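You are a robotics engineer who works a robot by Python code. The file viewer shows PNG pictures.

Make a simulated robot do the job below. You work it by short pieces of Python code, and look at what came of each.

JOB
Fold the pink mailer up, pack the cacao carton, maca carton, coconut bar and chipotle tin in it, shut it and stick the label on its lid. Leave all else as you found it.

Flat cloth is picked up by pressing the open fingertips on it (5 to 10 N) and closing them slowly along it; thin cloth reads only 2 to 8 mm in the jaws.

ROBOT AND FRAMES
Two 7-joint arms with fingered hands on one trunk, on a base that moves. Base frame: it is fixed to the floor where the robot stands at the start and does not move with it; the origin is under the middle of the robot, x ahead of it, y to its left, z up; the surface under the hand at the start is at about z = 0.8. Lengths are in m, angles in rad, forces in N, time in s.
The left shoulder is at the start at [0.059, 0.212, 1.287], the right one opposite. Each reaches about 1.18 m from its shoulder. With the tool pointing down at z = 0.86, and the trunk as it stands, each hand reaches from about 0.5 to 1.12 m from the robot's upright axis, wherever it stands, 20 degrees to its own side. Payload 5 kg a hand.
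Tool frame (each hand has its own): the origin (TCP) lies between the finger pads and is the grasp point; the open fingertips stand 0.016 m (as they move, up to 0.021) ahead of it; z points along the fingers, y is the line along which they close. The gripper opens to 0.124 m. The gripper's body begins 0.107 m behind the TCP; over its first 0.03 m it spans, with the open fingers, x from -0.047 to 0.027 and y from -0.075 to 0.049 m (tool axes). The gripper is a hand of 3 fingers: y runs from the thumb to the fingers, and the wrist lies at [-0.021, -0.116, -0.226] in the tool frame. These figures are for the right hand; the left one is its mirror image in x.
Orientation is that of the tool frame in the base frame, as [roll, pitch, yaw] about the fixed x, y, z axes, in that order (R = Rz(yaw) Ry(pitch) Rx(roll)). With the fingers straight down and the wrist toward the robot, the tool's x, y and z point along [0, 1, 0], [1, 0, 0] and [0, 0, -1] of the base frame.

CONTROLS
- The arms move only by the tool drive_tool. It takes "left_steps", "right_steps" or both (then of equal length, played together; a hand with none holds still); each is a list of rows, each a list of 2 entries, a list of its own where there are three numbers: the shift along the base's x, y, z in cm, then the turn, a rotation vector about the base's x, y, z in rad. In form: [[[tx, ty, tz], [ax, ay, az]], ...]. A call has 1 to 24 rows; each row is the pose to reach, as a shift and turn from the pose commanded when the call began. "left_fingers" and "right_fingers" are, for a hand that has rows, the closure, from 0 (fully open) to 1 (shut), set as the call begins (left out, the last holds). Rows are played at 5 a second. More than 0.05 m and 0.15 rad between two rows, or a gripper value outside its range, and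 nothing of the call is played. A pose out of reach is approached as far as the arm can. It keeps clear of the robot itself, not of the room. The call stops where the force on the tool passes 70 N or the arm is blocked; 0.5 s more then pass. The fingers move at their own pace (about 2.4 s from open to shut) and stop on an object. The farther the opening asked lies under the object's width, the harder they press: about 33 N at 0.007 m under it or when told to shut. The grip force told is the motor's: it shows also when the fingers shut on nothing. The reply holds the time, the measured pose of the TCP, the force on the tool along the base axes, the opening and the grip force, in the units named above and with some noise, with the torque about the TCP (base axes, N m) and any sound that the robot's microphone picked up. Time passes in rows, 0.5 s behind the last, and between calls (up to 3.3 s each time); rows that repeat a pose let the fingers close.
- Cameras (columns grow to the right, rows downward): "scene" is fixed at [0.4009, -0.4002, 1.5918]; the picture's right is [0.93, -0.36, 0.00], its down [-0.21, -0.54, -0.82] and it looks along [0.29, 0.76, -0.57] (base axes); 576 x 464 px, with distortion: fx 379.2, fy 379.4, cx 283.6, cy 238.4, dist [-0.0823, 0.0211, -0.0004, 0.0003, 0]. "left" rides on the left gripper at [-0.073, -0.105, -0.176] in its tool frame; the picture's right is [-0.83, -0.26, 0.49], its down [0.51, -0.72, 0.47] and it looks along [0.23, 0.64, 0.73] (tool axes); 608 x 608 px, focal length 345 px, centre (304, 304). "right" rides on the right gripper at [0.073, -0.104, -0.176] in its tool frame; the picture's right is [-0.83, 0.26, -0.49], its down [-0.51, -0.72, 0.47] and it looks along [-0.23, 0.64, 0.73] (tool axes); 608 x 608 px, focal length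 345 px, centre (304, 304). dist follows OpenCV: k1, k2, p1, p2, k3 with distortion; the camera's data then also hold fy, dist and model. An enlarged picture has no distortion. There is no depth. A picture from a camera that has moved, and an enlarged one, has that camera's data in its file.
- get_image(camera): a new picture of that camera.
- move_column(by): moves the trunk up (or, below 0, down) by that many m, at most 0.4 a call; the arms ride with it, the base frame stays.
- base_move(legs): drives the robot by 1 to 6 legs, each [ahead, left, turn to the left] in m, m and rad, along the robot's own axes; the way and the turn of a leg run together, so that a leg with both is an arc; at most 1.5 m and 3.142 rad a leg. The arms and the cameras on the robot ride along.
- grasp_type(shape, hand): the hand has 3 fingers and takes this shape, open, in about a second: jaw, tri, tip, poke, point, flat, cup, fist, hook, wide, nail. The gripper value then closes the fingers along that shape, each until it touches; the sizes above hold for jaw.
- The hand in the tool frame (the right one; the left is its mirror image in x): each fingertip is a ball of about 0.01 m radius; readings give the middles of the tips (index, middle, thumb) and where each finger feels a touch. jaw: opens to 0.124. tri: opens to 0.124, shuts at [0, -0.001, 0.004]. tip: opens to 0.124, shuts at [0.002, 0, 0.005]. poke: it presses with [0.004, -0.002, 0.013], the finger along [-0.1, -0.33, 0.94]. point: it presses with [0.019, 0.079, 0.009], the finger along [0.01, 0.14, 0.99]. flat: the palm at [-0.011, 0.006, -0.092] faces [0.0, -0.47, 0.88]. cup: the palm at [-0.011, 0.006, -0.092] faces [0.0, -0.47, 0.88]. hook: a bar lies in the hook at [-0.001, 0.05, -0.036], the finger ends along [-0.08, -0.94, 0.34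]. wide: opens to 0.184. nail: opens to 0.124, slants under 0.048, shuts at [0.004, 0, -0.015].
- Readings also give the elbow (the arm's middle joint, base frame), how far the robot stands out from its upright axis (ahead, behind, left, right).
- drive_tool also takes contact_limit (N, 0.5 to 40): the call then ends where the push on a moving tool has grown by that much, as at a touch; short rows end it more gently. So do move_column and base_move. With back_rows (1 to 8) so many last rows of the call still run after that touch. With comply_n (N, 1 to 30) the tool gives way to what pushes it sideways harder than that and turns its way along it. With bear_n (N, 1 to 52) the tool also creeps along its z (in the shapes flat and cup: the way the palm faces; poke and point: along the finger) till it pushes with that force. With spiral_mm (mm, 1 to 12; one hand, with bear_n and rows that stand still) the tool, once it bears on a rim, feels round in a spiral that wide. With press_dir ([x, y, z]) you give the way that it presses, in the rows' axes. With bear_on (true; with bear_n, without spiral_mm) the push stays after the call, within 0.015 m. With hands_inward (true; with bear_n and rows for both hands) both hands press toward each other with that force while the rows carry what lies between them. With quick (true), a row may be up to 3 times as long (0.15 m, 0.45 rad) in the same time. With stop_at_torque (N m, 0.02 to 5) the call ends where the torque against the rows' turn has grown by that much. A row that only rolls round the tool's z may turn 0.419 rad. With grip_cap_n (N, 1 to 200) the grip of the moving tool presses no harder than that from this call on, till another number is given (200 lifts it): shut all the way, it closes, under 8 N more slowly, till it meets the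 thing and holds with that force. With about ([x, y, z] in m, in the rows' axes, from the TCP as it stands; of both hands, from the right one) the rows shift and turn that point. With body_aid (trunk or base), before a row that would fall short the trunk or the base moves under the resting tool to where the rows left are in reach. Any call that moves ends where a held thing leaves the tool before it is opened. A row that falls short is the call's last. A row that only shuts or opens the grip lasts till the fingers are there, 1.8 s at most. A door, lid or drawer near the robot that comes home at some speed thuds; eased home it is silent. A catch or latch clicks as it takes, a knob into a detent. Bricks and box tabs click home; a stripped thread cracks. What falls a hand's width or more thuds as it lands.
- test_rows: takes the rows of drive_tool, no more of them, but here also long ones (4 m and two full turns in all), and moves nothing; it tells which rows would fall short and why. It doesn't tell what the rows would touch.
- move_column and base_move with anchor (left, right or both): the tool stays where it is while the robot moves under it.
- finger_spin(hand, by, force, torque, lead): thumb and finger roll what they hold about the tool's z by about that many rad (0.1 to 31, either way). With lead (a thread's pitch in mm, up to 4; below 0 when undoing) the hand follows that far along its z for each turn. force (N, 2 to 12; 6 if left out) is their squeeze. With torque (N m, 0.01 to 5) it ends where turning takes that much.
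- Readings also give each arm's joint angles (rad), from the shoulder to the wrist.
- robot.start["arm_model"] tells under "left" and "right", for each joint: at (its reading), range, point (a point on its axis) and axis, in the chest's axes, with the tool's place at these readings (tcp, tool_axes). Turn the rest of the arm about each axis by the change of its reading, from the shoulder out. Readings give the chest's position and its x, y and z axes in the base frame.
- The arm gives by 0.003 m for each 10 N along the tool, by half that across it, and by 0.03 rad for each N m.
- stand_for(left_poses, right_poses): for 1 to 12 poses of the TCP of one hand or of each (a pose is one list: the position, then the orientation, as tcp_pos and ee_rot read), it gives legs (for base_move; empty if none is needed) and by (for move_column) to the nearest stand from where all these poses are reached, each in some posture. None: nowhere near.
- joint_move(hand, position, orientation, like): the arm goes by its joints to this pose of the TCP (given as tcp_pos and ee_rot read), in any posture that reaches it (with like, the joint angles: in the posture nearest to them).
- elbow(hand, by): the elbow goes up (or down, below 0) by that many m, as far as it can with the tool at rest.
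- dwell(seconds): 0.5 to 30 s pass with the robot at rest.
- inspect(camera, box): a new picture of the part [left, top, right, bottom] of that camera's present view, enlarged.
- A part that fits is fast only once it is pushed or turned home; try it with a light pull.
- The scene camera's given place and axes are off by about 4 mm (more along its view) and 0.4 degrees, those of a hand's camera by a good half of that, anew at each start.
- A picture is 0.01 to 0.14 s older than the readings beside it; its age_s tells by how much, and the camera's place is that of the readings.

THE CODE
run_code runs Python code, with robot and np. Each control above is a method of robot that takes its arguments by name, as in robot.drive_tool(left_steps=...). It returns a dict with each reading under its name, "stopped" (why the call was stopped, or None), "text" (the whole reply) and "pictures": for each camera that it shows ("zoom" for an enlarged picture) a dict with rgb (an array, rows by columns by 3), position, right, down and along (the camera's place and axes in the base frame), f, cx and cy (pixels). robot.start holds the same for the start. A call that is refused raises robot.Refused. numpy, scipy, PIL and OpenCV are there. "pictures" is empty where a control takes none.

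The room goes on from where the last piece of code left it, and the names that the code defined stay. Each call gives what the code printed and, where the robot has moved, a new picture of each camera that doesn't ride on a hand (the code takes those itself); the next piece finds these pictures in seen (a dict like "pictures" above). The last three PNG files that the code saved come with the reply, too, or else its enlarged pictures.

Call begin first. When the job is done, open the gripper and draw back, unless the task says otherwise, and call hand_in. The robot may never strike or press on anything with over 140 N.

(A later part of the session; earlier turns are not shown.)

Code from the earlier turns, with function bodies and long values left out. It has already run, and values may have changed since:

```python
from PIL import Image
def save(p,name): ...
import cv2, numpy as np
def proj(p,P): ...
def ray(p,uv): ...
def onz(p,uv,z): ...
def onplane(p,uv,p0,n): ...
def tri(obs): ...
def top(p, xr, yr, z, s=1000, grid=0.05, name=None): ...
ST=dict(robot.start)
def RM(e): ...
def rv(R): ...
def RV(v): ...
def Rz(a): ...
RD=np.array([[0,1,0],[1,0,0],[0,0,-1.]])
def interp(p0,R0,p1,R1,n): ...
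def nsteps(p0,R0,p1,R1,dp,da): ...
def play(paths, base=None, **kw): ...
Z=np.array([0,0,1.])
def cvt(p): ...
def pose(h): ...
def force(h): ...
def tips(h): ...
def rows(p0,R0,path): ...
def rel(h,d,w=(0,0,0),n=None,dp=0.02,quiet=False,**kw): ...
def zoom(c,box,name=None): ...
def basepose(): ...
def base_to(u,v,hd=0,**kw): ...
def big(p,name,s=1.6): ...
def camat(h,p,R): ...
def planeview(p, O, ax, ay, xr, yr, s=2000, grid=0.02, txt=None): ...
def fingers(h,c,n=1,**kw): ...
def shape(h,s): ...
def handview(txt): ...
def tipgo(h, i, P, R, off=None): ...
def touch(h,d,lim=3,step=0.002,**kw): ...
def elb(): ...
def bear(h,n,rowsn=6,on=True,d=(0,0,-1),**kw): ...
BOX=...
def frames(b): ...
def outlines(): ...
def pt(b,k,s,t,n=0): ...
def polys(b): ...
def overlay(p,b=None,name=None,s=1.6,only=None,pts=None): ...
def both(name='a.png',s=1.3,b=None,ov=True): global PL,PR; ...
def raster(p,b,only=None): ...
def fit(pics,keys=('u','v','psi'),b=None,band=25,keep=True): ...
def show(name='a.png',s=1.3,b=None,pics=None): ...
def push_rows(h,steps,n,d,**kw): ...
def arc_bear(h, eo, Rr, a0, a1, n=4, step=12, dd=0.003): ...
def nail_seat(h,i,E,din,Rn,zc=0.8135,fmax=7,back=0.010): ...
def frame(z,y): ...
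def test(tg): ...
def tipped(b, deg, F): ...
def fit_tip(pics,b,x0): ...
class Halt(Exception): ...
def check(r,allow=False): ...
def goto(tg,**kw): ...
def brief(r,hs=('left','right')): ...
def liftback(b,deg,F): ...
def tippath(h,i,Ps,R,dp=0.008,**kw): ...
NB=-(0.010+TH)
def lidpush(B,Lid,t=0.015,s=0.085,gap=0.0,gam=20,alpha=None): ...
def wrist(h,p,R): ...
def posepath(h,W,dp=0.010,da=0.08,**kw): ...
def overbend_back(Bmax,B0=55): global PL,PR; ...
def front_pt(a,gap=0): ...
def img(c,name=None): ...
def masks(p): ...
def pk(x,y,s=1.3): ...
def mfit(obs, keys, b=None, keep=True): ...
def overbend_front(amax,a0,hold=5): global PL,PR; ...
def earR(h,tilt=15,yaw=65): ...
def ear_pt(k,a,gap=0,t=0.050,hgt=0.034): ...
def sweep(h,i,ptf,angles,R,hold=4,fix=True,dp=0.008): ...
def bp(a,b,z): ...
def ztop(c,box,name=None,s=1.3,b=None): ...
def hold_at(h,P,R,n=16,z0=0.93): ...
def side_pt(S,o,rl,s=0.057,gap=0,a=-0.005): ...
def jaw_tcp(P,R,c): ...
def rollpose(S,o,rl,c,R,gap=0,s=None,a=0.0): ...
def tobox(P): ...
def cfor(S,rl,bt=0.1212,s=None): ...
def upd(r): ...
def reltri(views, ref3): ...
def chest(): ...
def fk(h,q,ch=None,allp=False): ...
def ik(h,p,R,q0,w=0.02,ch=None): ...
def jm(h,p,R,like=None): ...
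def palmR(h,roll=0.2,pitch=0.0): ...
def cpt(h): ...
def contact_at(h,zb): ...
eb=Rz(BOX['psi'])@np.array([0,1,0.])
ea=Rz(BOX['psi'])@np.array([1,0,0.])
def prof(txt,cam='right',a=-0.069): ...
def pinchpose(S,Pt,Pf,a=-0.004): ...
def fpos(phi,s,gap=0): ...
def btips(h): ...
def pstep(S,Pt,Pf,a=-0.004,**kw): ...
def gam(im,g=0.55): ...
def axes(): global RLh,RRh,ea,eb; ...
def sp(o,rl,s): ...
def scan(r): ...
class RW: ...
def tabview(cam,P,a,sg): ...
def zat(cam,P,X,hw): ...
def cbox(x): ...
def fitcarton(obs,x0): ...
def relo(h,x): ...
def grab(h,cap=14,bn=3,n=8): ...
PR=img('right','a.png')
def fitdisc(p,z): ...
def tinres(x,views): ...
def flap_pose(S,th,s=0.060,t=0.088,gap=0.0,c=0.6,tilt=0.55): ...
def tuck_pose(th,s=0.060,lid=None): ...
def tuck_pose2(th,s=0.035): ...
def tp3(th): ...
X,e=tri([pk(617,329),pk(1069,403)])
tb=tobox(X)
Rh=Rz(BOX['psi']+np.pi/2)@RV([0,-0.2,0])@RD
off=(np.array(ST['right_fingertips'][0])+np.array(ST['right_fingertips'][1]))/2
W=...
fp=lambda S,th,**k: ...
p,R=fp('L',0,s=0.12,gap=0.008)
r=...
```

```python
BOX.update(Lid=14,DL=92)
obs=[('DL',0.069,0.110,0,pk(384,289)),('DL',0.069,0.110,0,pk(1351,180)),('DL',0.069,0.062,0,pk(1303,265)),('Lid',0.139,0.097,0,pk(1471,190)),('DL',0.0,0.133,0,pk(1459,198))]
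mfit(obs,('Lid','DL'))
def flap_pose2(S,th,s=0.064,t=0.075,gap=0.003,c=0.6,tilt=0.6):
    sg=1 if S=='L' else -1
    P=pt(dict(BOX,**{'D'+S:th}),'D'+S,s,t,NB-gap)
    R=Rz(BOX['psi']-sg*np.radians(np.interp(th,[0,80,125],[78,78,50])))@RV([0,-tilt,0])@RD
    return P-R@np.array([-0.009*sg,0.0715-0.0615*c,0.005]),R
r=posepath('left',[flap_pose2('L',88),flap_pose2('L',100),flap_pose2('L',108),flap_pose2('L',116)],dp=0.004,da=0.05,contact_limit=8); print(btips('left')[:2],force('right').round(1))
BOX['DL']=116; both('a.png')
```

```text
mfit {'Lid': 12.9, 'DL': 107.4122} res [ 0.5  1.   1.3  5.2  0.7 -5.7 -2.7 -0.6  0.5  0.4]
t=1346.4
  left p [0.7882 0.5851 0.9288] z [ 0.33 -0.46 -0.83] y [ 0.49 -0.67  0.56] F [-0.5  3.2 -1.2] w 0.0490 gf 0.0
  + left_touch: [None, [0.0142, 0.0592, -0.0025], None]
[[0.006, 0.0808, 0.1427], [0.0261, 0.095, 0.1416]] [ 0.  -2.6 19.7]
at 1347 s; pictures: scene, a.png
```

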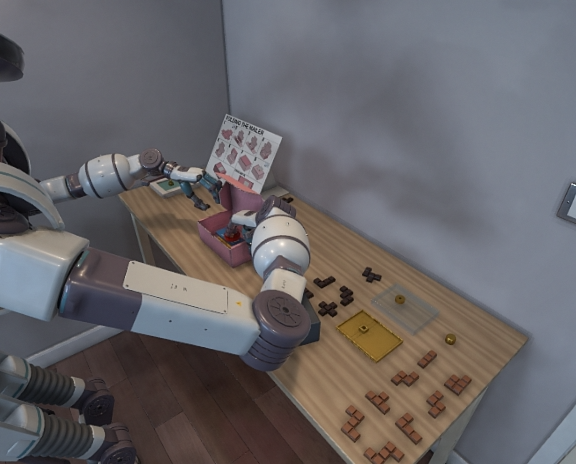

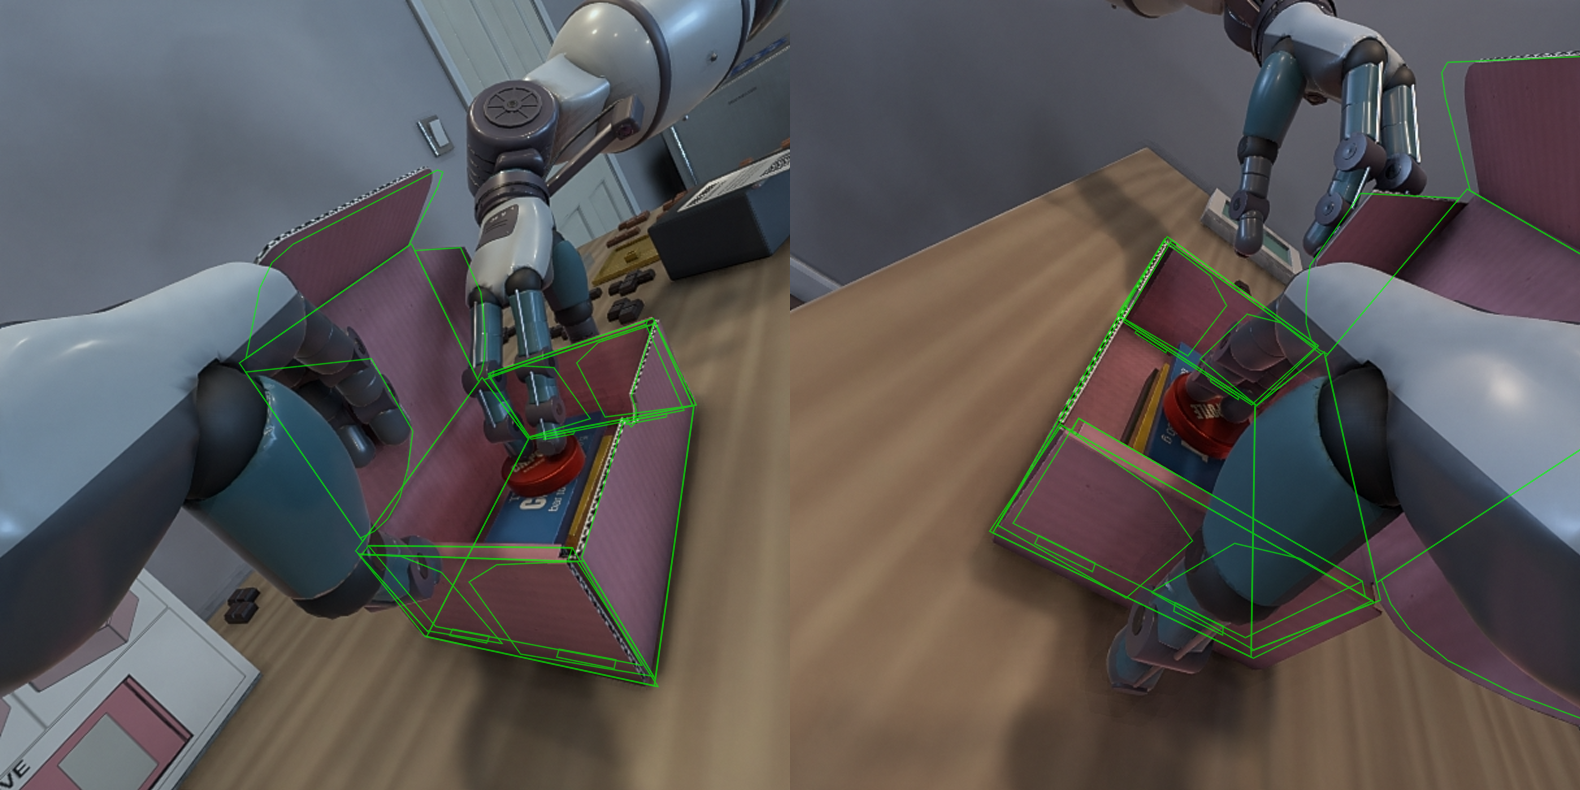

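```python
upd(robot.dwell(seconds=1.5))
r=posepath('left',[flap_pose2('L',90),flap_pose2('L',80,gap=0.035)],dp=0.008)
upd(robot.dwell(seconds=2.0))
BOX.update(DL=85); both('a.png')
```

```text
t=1350.7
  left p [0.8043 0.6584 0.9322] z [ 0.14 -0.54 -0.83] y [ 0.2  -0.8   0.56] F [0.2 0.7 0. ] w 0.0495 gf 0.0
at 1353 s; pictures: scene, a.png
```

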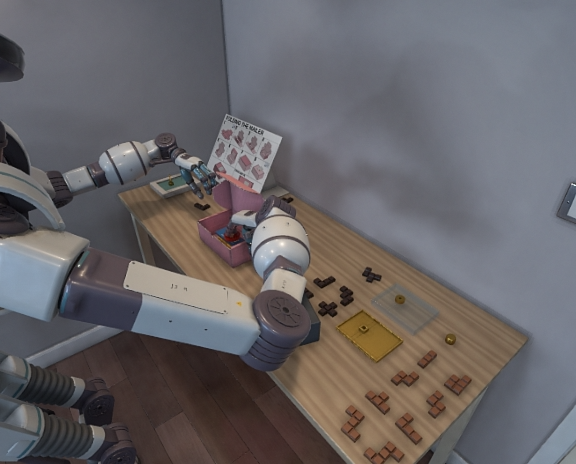

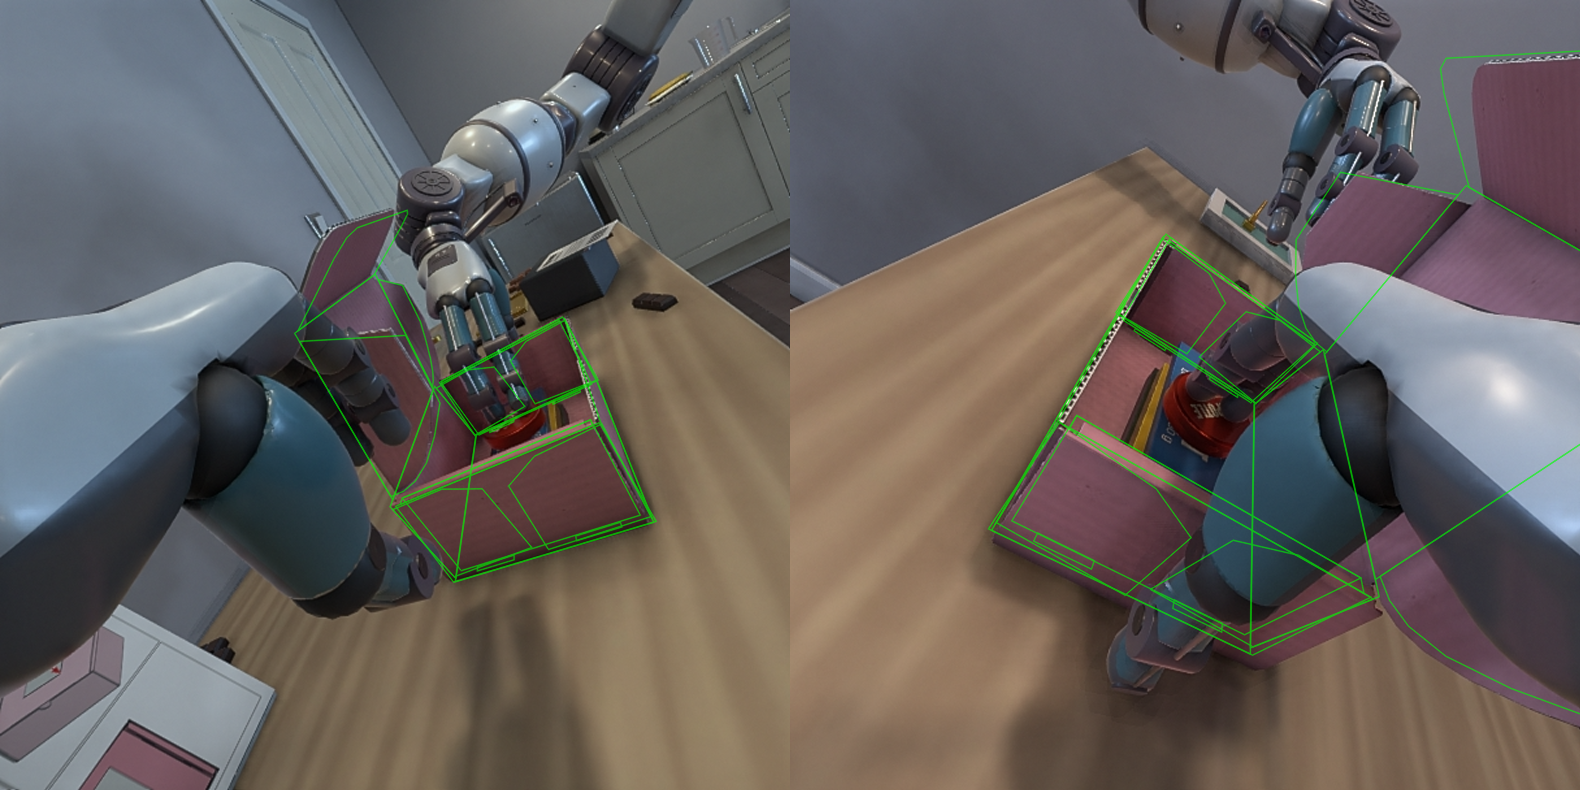

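```python
Rv=Rz(BOX['psi'])@RV([0,-0.4,0])@RD
goto({'left':(bp(-0.03,0.24,0.15),Rz(-0.7)@RV([0,-0.45,0])@RD)},quiet=True)
goto({'left':(bp(-0.07,0.173,0.14),Rv)},quiet=True); print(ST['left_joint angles']); elb()
PL=img('left'); print(tobox(PL['position']))
zz=zat('left',PL,bp(0.04,0.10,0.15),110)
v=planeview(zz,bp(0.02,0,0),-eb,-Z,(-0.13,-0.06),(-0.23,-0.06),s=5000,grid=0.01)
Image.fromarray(np.hstack([cv2.resize(overlay(zz,s=1.0),(850,850)),v[:850]])).save('a.png')
```

```text
[0.295, 0.759, -0.009, 2.384, 0.272, -1.154, 0.623]
elbows [0.172 0.863 0.933] [ 0.547 -0.114  1.056]
[-0.2335  0.0987  0.2616]
at 1356 s; pictures: scene, a.png
```

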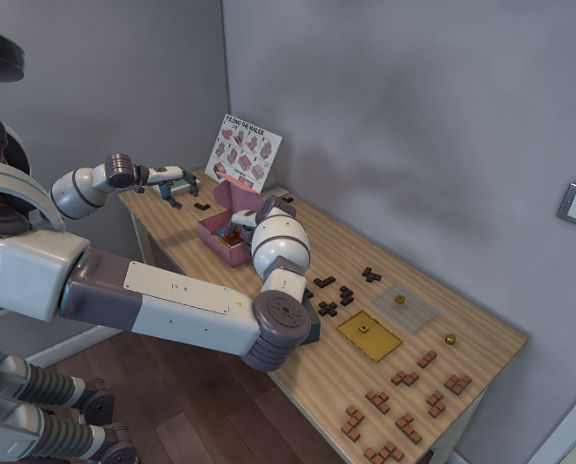

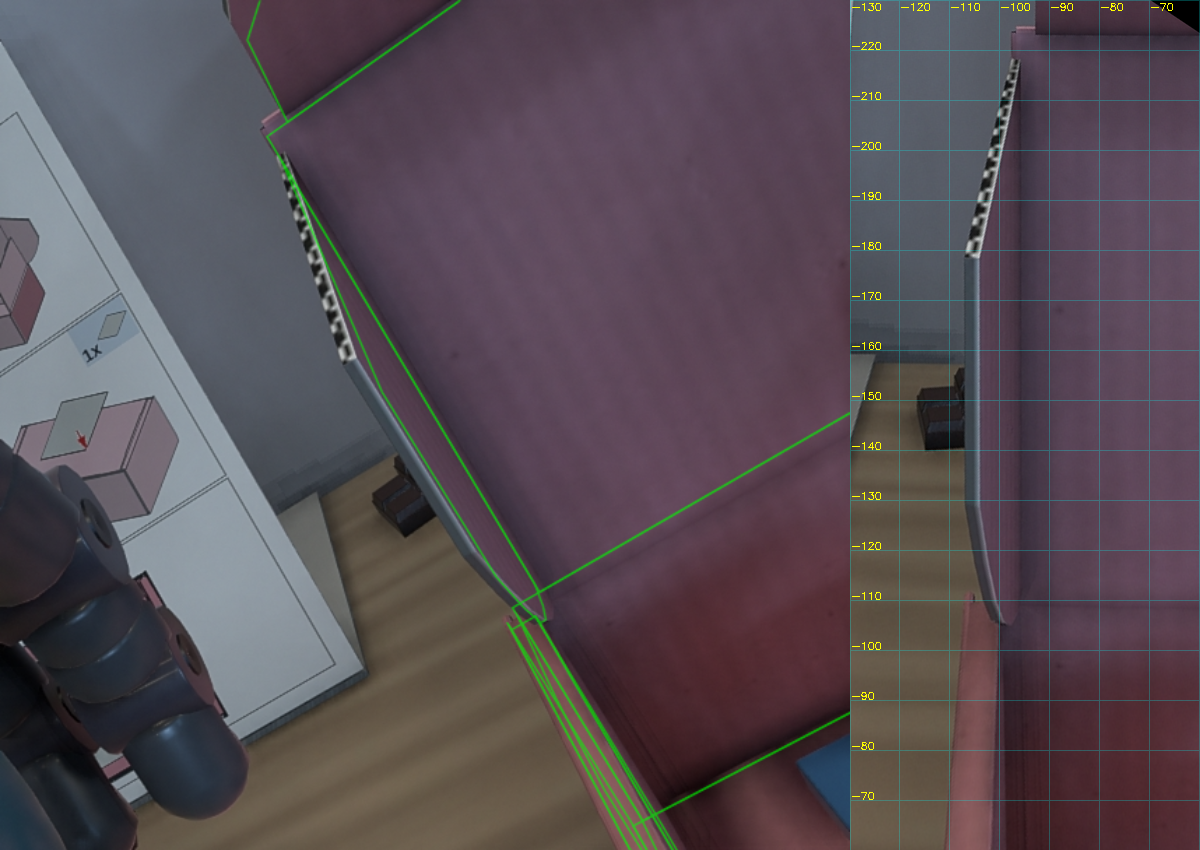

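```python
BOX.update(Lid=9.5)
goto({'left':(bp(-0.03,0.22,0.15),Rz(-0.8)@RV([0,-0.5,0])@RD)},quiet=True)
goto({'left':flap_pose2('L',80,gap=0.035)},quiet=True); print(ST['left_joint angles'])
r=posepath('left',[flap_pose2('L',th) for th in (85,100,110,118,123)],dp=0.005,da=0.05,contact_limit=8); print(btips('left')[:2],force('right').round(1))
BOX['DL']=125; both('z.png')
upd(robot.dwell(seconds=3.0))
r=posepath('left',[flap_pose2('L',95),flap_pose2('L',80,gap=0.035)],dp=0.008)
goto({'left':(bp(-0.03,0.24,0.15),Rz(-0.7)@RV([0,-0.45,0])@RD)},quiet=True)
goto({'left':(bp(-0.07,0.173,0.14),Rv)},quiet=True); print(ST['left_joint angles']); elb()
PL=img('left'); zz=zat('left',PL,bp(0.04,0.10,0.15),110); BOX['DL']=89
v=planeview(zz,bp(0.02,0,0),-eb,-Z,(-0.13,-0.06),(-0.23,-0.06),s=5000,grid=0.01)
Image.fromarray(np.hstack([cv2.resize(overlay(zz,s=1.0),(850,850)),v[:850]])).save('a.png')
```

```text
[0.852, 0.887, -0.304, 1.457, 2.128, -1.306, -1.325]
t=1364.4
  left p [0.7894 0.5791 0.9346] z [ 0.37 -0.43 -0.83] y [ 0.54 -0.62  0.57] F [-0.8  2.2  0. ] w 0.0489 gf 0.0
  + left_touch: [None, [0.0136, 0.0595, -0.0024], None]
[[0.0098, 0.0758, 0.1486], [0.0292, 0.0934, 0.1478]] [-0.2 -0.7 19.8]
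t=1370.4
  left p [0.8104 0.6591 0.9342] z [ 0.14 -0.54 -0.83] y [ 0.2  -0.81  0.56] F [ 0.4  0.7 -0.2] w 0.0495 gf 0.0
[0.291, 0.901, -0.07, 2.375, 0.267, -1.1, 0.768]
elbows [0.174 0.902 0.979] [ 0.545 -0.114  1.058]
at 1374 s; pictures: scene, z.png, a.png
```

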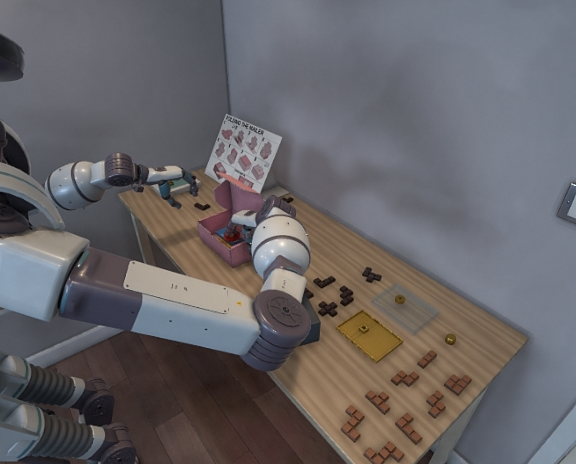

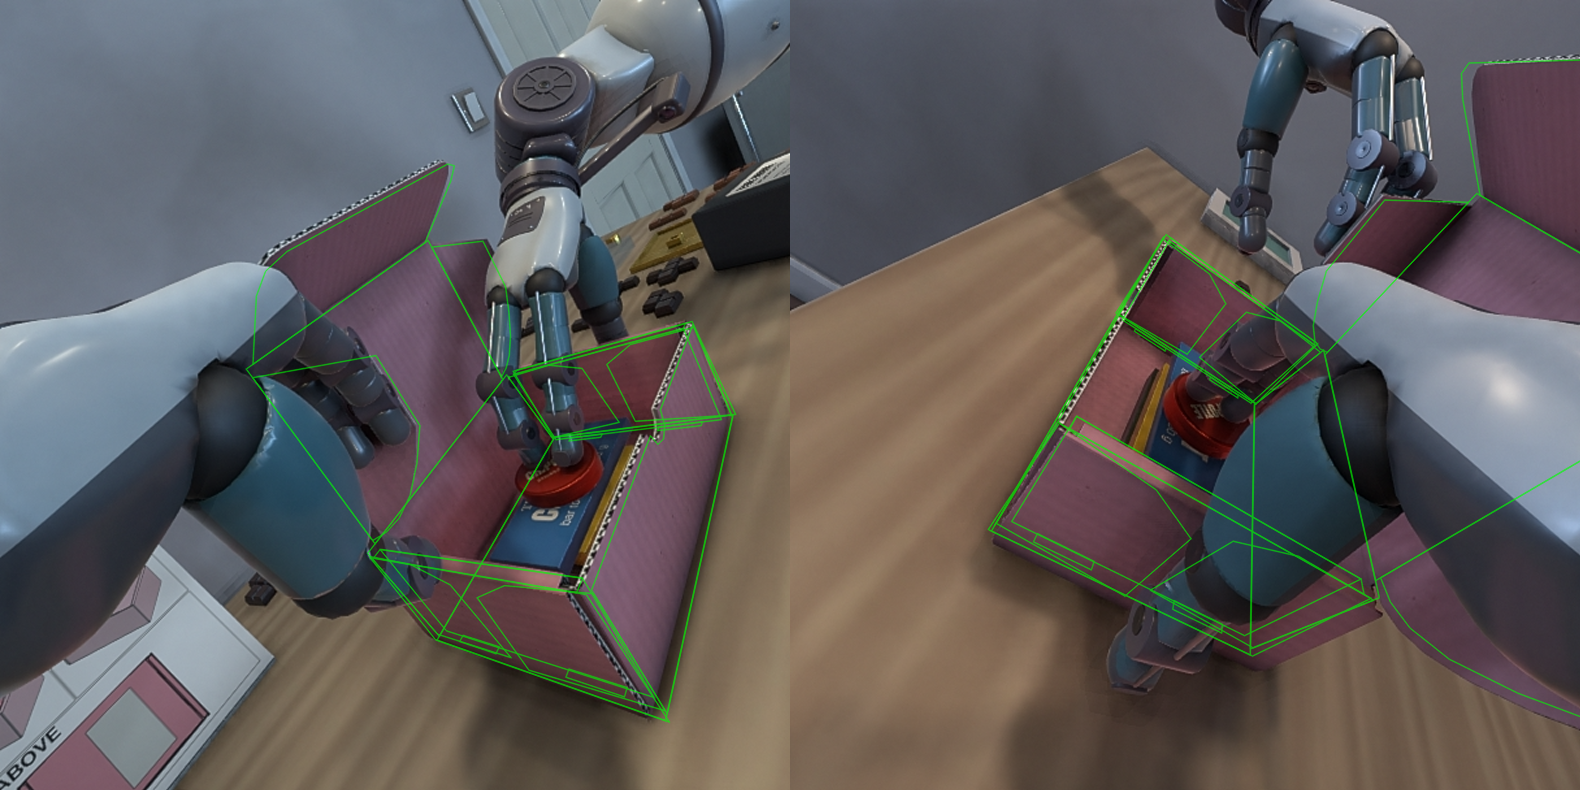

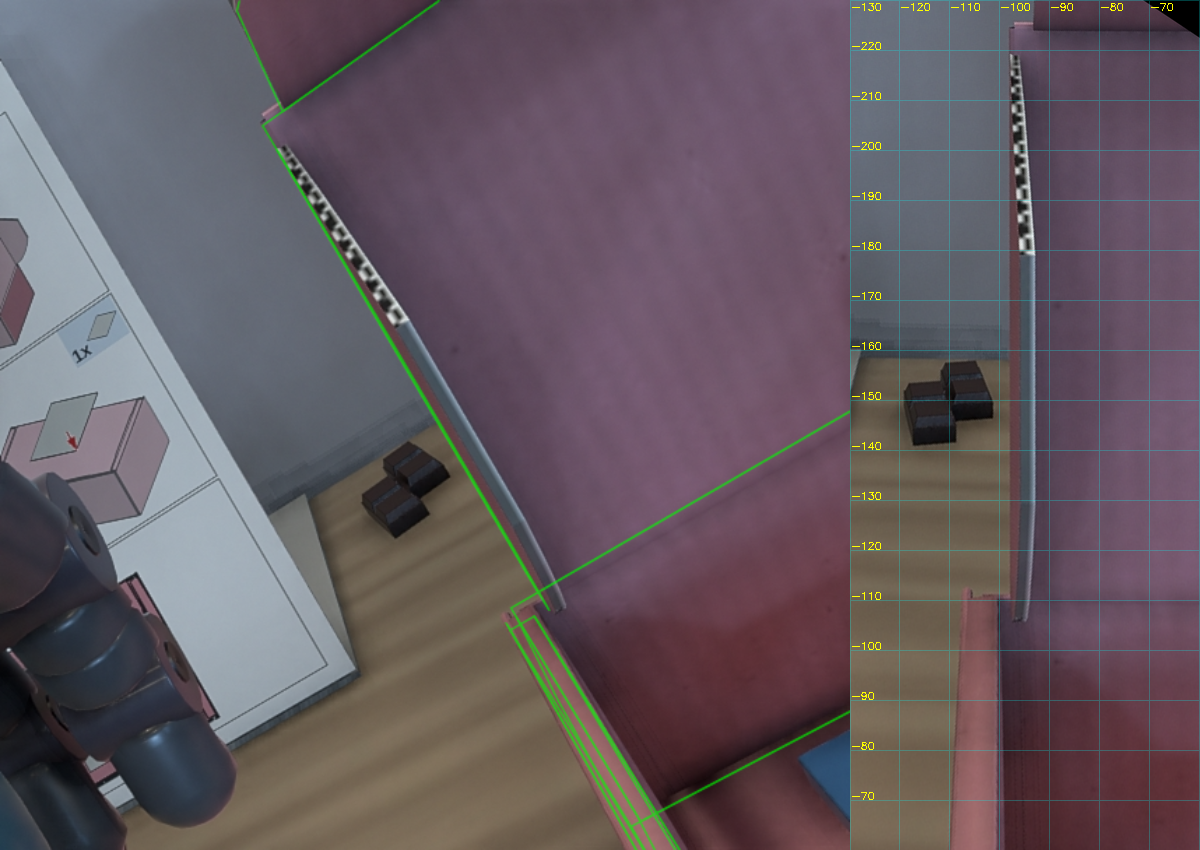

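```python
Rh=Rz(BOX['psi']+np.pi/2)@RV([0,-0.2,0])@RD
off=(np.array(ST['right_fingertips'][0])+np.array(ST['right_fingertips'][1]))/2
r=posepath('right',[(tipgo('right',0,bp(-0.004,-0.008,0.075),Rh,off),Rh),(tipgo('right',0,bp(-0.015,-0.008,0.108),Rh,off),Rh),(tipgo('right',0,bp(-0.02,-0.13,0.125),Rh,off),Rh),(bp(-0.03,-0.26,0.17),Rz(1.1)@RV([0,-0.35,0])@RD)],dp=0.012)
BOX['DL']=92; both('a.png',ov=False); fit([PL,PR],('u','v','psi')); axes()
fingers('left',0.05,n=5)
Rh=Rz(BOX['psi']-0.78)@RV([0,-0.2,0])@RD
off=(np.array(ST['left_fingertips'][0])+np.array(ST['left_fingertips'][1]))/2
W=[(tipgo('left',0,bp(-0.07,0.07,0.135),Rh,off),Rh),(tipgo('left',0,bp(-0.012,0.0,0.118),Rh,off),Rh),(tipgo('left',0,bp(-0.002,-0.005,0.074),Rh,off),Rh)]
r=posepath('left',W[:1],dp=0.02); r=posepath('left',W[1:],dp=0.008,contact_limit=3)
if not r['stopped']:
    r=touch('left',[0,0,-0.018],lim=3,quiet=True); r=bear('left',20); print(btips('left'),ST['left_joint angles']); elb()
both('a.png')
```

```text
t=1379.7
  right p [0.7743 0.2105 0.9597] z [ 0.13  0.27 -0.96] y [0.43 0.85 0.3 ] F [-0.6 -0.3  0.4] w 0.1160 gf 0.0
fit {'u': 0.7976, 'v': 0.4726, 'psi': 0.036}
t=1385.2
  left p [0.6733 0.5829 0.9277] z [ 0.15 -0.13 -0.98] y [ 0.72 -0.67  0.2 ] F [-0.5  0.9 -0.2] w 0.1136 gf 0.0
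t=1391.2
  left p [0.7439 0.5109 0.8635] z [ 0.14 -0.14 -0.98] y [ 0.72 -0.66  0.2 ] F [-0.2  0.1 -0.3] w 0.1136 gf 0.0
t=1395.0
  left p [0.7433 0.5116 0.8489] z [ 0.19 -0.17 -0.97] y [ 0.71 -0.66  0.25] F [-4.9  4.6 18.8] w 0.1146 gf 0.1
  + left_mean force: [-3.62, 1.85, 13.67]
  + left_touch: [None, [0.0117, 0.0732, 0.0165], None]
[[-0.0109, -0.0121, 0.0604], [0.0073, 0.0044, 0.0604], [-0.1, 0.0873, 0.0258]] [0.667, 0.942, -0.532, 2.079, 0.974, -0.798, -0.044]
elbows [0.283 0.907 1.004] [ 0.42  -0.287  1.146]
at 1395 s; pictures: scene, a.png
```

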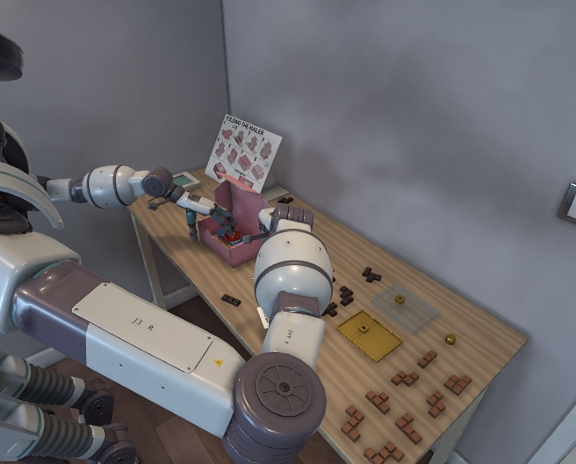

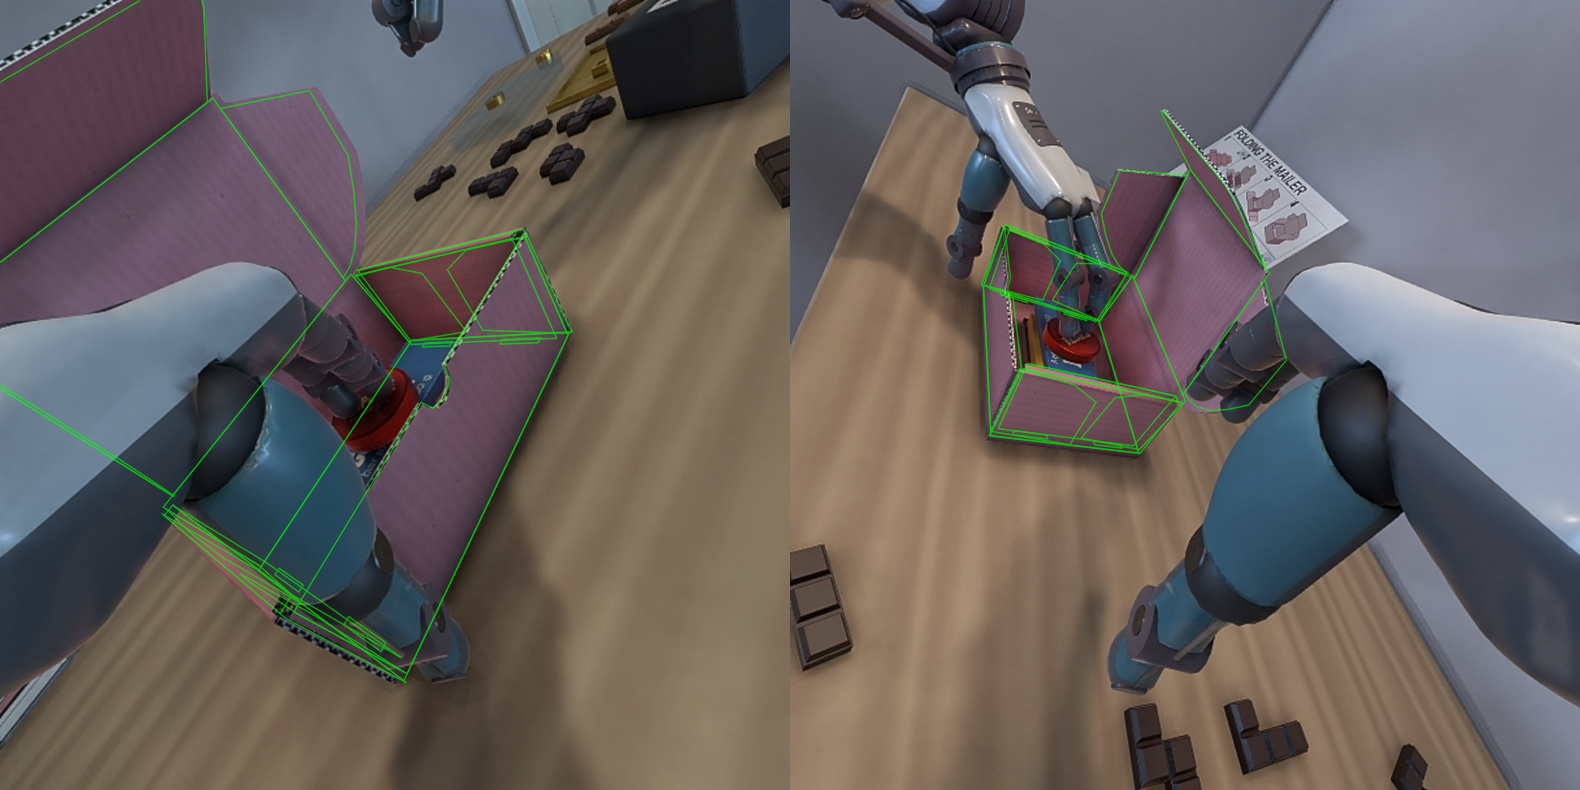

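```python
BOX.update(Lid=9,DR=0)
p,R=fp('R',0,s=0.12,gap=0.008); goto({'right':(p+[-0.05,-0.01,0.04],R)},right_fingers=0.6,quiet=True); fingers('right',0.6,n=3); goto({'right':(p,R)},quiet=True)
r=goto({'right':fp('R',0,gap=0.008)},dp=0.008,contact_limit=3); print(btips('right'),ST['right_joint angles']); elb()
if not r['stopped']:
    W=[]
    for th in (0,12,24,36,48,60):
        BOX['Lid']=np.interp(th,[0,30],[9,15]); W.append(fp('R',th))
    r=posepath('right',W,dp=0.004,contact_limit=7); print(btips('right')[:2],force('left').round(1))
    if not r['stopped']:
        r=posepath('right',[flap_pose2('R',th,t=t) for th,t in ((72,0.05),(84,0.065),(96,0.075))],dp=0.004,da=0.05,contact_limit=7); print(btips('right')[:2],force('left').round(1))
BOX['DR']=98; both('a.png')
```

```text
t=1402.2
  right p [0.9029 0.2913 0.9041] z [ 0.09  0.52 -0.85] y [0.14 0.84 0.53] F [-0.2 -0.2 -0.5] w 0.0486 gf 0.1
[[0.0974, -0.1519, 0.1151], [0.1209, -0.1565, 0.1162], [0.0927, -0.2114, 0.0806]] [1.309, 0.646, -1.021, 1.407, 2.1, -0.857, -1.208]
elbows [0.283 0.91  1.002] [ 0.511 -0.157  1.047]
t=1407.5
  right p [0.8382 0.3066 0.8959] z [ 0.09  0.51 -0.85] y [0.15 0.84 0.52] F [ 2.3 -1.4 -0.3] w 0.0495 gf 0.1
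  + right_touch: [[0.0152, 0.0436, 0.0077], None, None]
[[0.033, -0.1335, 0.1074], [0.0569, -0.1389, 0.1077]] [-0.1  1.1 20.5]
t=1411.8
  right p [0.8013 0.3366 0.9282] z [ 0.19  0.53 -0.82] y [0.28 0.78 0.57] F [-0.2 -1.4  0.6] w 0.0490 gf 0.1
  + right_touch: [[0.0135, 0.0434, 0.0087], [-0.0135, 0.0602, -0.0018], None]
[[0.0031, -0.1047, 0.1411], [0.0252, -0.1124, 0.1418]] [ 0.5  0.5 21.2]
at 1412 s; pictures: scene, a.png
```

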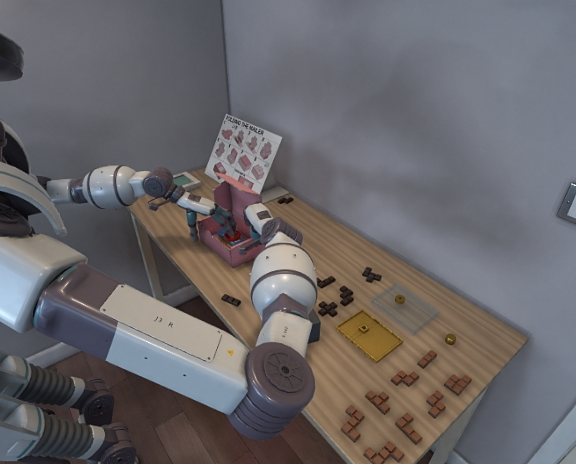

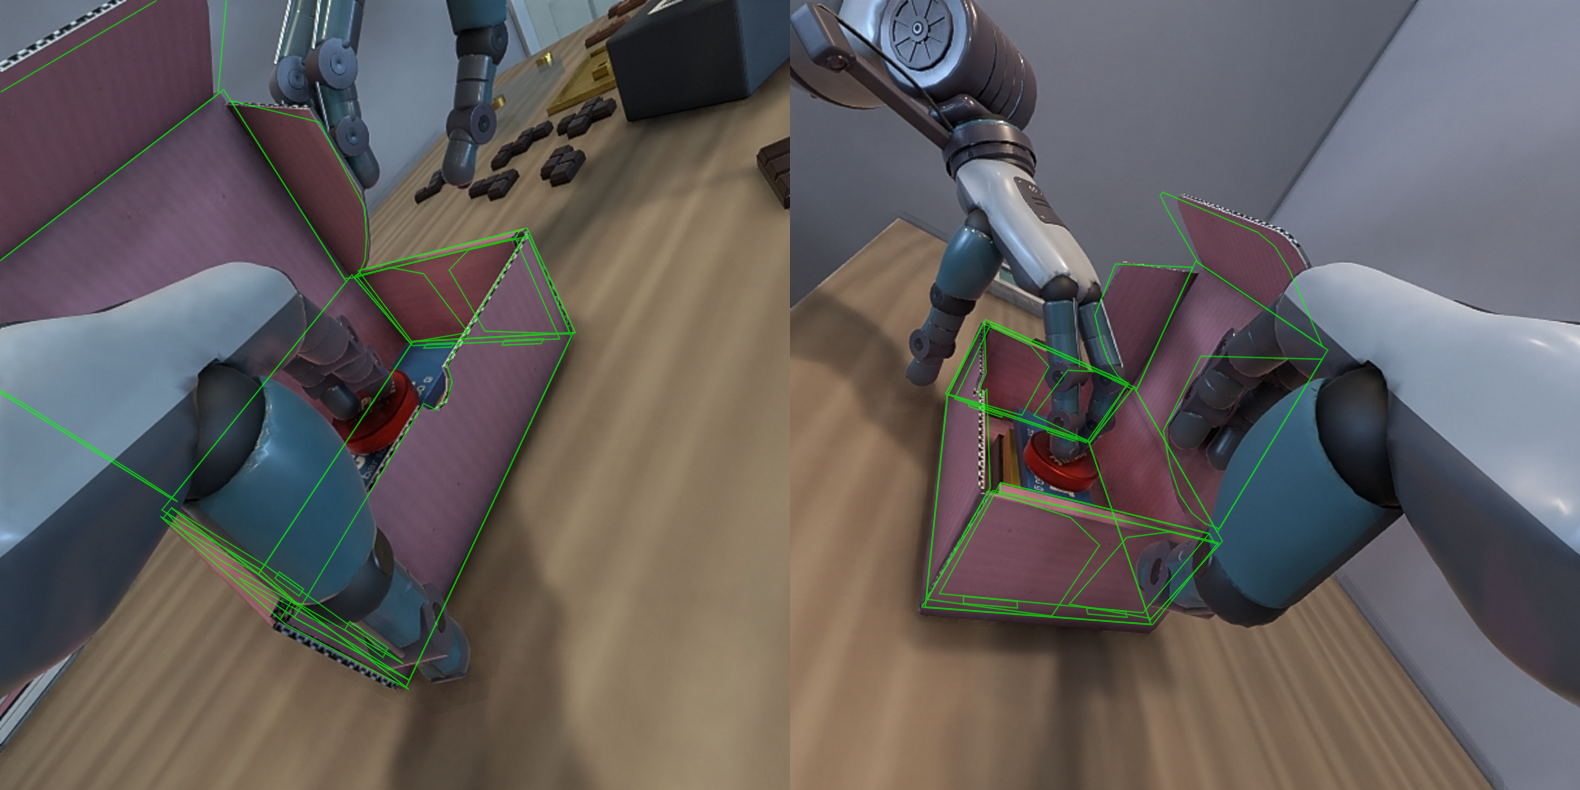

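```python
BOX['Lid']=12
r=posepath('right',[flap_pose2('R',th) for th in (104,112,118,123)],dp=0.004,da=0.05,contact_limit=8); print(btips('right')[:2],force('left').round(1))
BOX['DR']=125; both('z.png')
upd(robot.dwell(seconds=3.0))
r=posepath('right',[flap_pose2('R',95),flap_pose2('R',80,gap=0.035)],dp=0.008)
Rv=Rz(BOX['psi'])@RV([0,-0.4,0])@RD
goto({'right':(bp(-0.03,-0.24,0.17),Rz(0.7)@RV([0,-0.45,0])@RD)},quiet=True)
goto({'right':(bp(-0.04,-0.173,0.17),Rv)},quiet=True); print(ST['right_joint angles']); elb()
PR=img('right'); zz=zat('right',PR,bp(0.04,-0.10,0.15),110); BOX['DR']=90; print(tobox(PR['position']))
v=planeview(zz,bp(0.015,0,0),-eb,-Z,(0.06,0.13),(-0.23,-0.06),s=5000,grid=0.01)
Image.fromarray(np.hstack([cv2.resize(overlay(zz,s=1.0),(850,850)),v[:850]])).save('a.png')
```

```text
t=1414.3
  right p [0.799  0.3672 0.9311] z [ 0.34  0.45 -0.83] y [0.5  0.66 0.56] F [-0.2 -1.5  0.1] w 0.0493 gf 0.0
  + right_touch: [None, [-0.014, 0.0601, -0.0021], None]
[[0.0111, -0.0768, 0.144], [0.0291, -0.09, 0.1448]] [ 0.8 -0.2 20.7]
t=1420.1
  right p [0.8215 0.2884 0.933 ] z [ 0.1   0.55 -0.83] y [0.15 0.81 0.56] F [-0.3  0.4  0.1] w 0.0494 gf 0.1
[1.154, 0.613, -1.08, 2.286, 0.016, -1.585, 1.154]
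elbows [0.283 0.905 1.002] [ 0.476 -0.141  0.994]
[-0.2079 -0.1006  0.2901]
at 1424 s; pictures: scene, z.png, a.png
```

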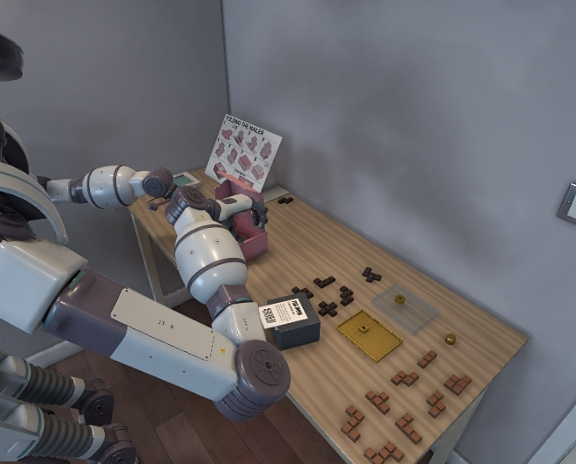

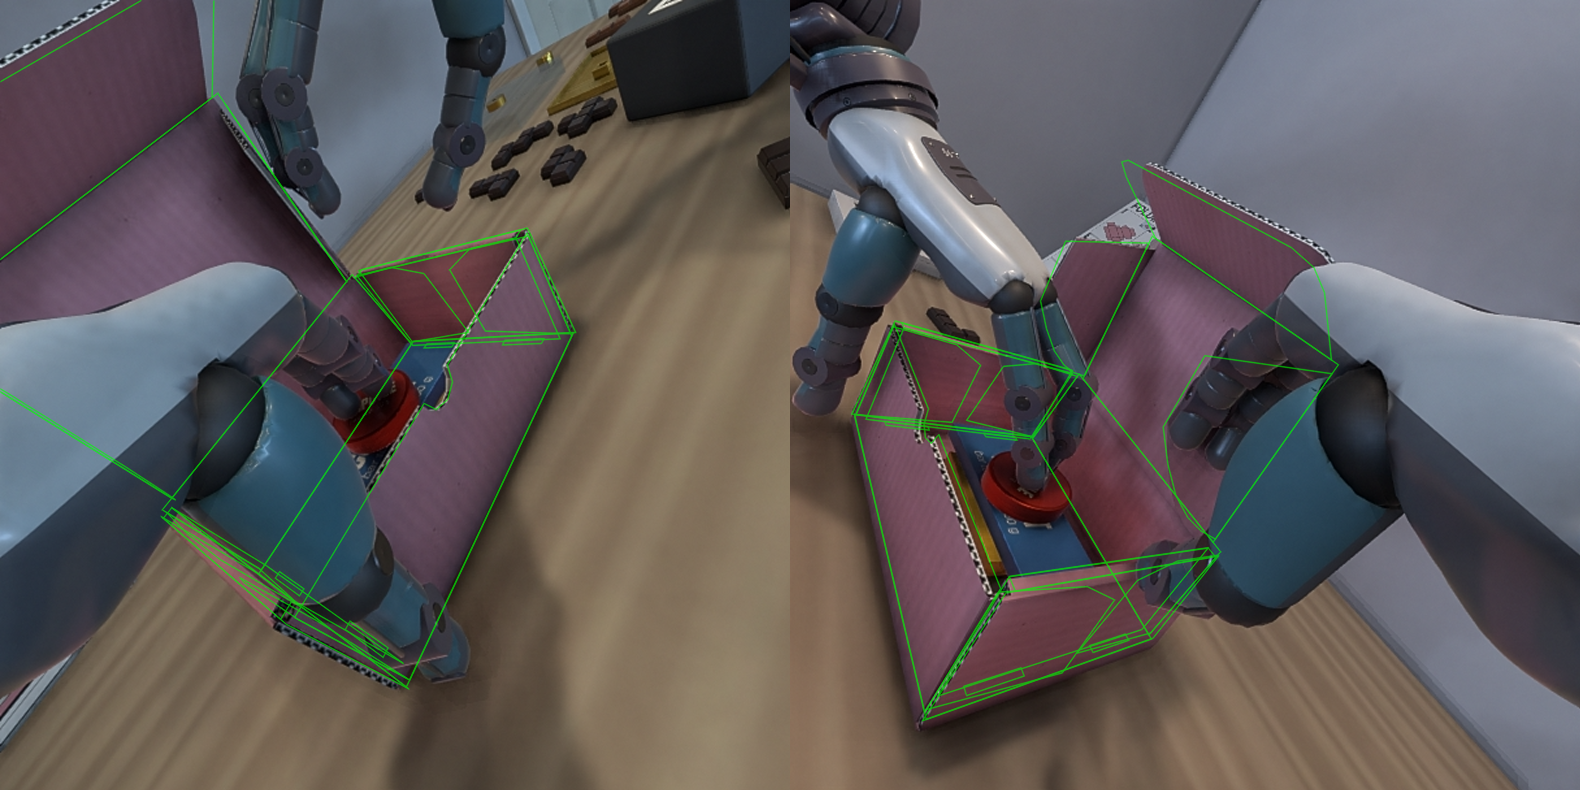

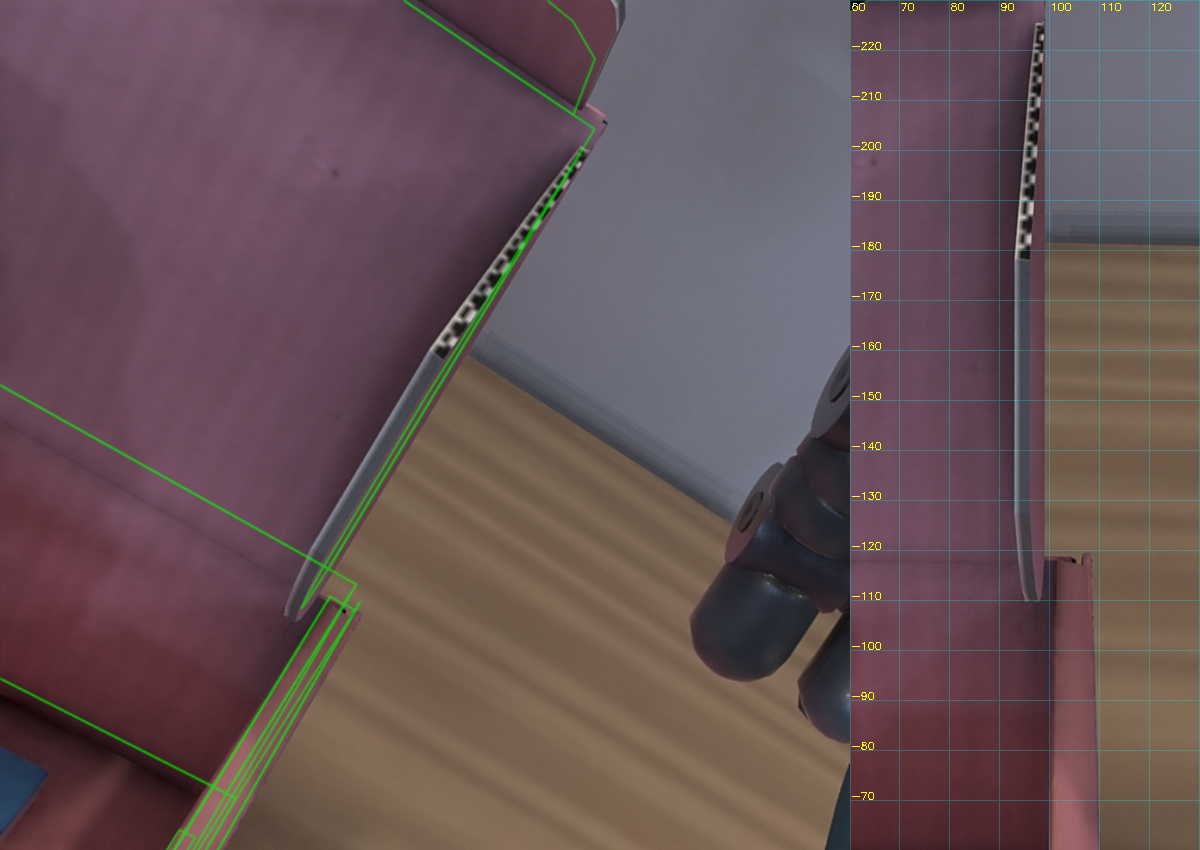

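```python
Rh=Rz(BOX['psi']-0.78)@RV([0,-0.2,0])@RD
off=(np.array(ST['left_fingertips'][0])+np.array(ST['left_fingertips'][1]))/2
r=posepath('left',[(tipgo('left',0,bp(-0.003,-0.004,0.078),Rh,off),Rh),(tipgo('left',0,bp(-0.02,0.005,0.118),Rh,off),Rh),(tipgo('left',0,bp(-0.075,0.075,0.135),Rh,off),Rh)],dp=0.01)
goto({'left':([0.80,0.76,1.0],Rz(-1.15)@RV([0,-0.35,0])@RD),'right':([0.76,0.24,1.02],Rz(0.9)@RV([0,-0.35,0])@RD)},quiet=True); print(ST['left_joint angles'],ST['right_joint angles']); elb()
BOX.update(DL=92,DR=92,Lid=11,Tk=52)
both('a.png',ov=False); fit([PL,PR],('u','v','psi')); fit([PL,PR],('Lid','Tk')); axes(); show('a.png')
def close_pose(al,th,s,c=0.55,b=0.0,pmin=-0.3,gap=0.0,tg=0.0):
    bb=dict(BOX,Lid=180-al-BOX['B'],Tk=th); Pt=pt(bb,'Tk',s,b,NB-tg); o,e,hh,n=frames(bb)['Lid']; d=0.0205+0.123*(1-c)
    k=((NB-gap)-(Pt-o)@n)/d
    y=n*k-e*np.sqrt(max(0,1-k*k)) if abs(k)<1 else n*np.sign(k)
    pitch=max(pmin,np.arctan2(y[2],y@ea)); R=Rz(BOX['psi'])@RV([0,-pitch,0])@RD
    return Pt-R@np.array([0,-(0.072-0.061*c),0.003]),R
al0=180-BOX['B']-BOX['Lid']; print(al0)
SCH=[(al0,BOX['Tk'],0.062),(al0-1,68,0.061),(72,76,0.060),(60,78,0.058),(48,80,0.056),(42,92,0.053),(36,104,0.051),(32,106,0.05),(26,106,0.05)]
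q=ST['right_joint angles']
for a_,t_,s_ in SCH:
    p,R=close_pose(a_,t_,s_); q,e=ik('right',p,R,q); print(a_,t_,tobox(p).round(3),round(np.degrees(np.arcsin(R[2,1])),1),tobox(pt(dict(BOX,Lid=180-a_-BOX['B'],Tk=t_),'Tk',0.073,0,0)).round(4),q.round(2),round(e,3))
```

```text
t=1427.8
  left p [0.6642 0.5892 0.9153] z [ 0.1  -0.1  -0.99] y [ 0.73 -0.67  0.14] F [-0.1  0.3 -0.6] w 0.1131 gf 0.1
[0.871, 1.101, -0.276, 1.555, 2.009, -1.267, -1.091] [1.405, 1.044, -1.108, 2.183, 1.115, -0.712, 0.244]
elbows [0.307 0.953 1.097] [ 0.418 -0.291  1.15 ]
fit {'u': 0.797, 'v': 0.4691, 'psi': 0.0259}
fit {'Lid': 9.5274, 'Tk': 55.2883}
86.06405419442548
86.06405419442548 55.288309931755066 [ 0.06  -0.     0.249] -17.2 [0.0068 0.     0.2537] [ 1.81  0.21 -1.31  1.51  1.06 -1.66  1.19] 0.001
85.06405419442548 68 [0.05  0.    0.237] -17.2 [-0.0026 -0.      0.2375] [ 1.79  0.22 -1.32  1.55  1.05 -1.66  1.22] 0.0
72 76 [ 0.014 -0.     0.214] -9.9 [-0.0367 -0.      0.2047] [ 1.76  0.26 -1.37  1.73  0.92 -1.65  1.35] 0.0
60 78 [-0.011 -0.     0.194] 0.4 [-0.0598 -0.      0.1754] [ 1.73  0.29 -1.44  1.89  0.71 -1.66  1.48] 0.0
48 80 [-0.03   0.     0.171] 10.6 [-0.0758  0.      0.1422] [ 1.7   0.3  -1.54  2.    0.47 -1.68  1.59] 0.0
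42 92 [-0.031 -0.     0.152] 16.9 [-0.0711 -0.      0.1147] [ 1.68  0.3  -1.61  2.03  0.32 -1.69  1.65] 0.0
36 104 [-0.029 -0.     0.133] 21.4 [-0.0607  0.      0.0916] [ 1.66  0.3  -1.67  2.02  0.2  -1.68  1.68] 0.0
32 106 [-0.03  -0.     0.125] 24.0 [-0.0589  0.      0.0811] [ 1.65  0.3  -1.71  2.02  0.14 -1.69  1.71] 0.0
26 106 [-0.034 -0.     0.113] 30.0 [-0.0585 -0.      0.0667] [ 1.63  0.29 -1.77  2.03 -0.01 -1.72  1.76] 0.0
at 1431 s; pictures: scene, a.png
```

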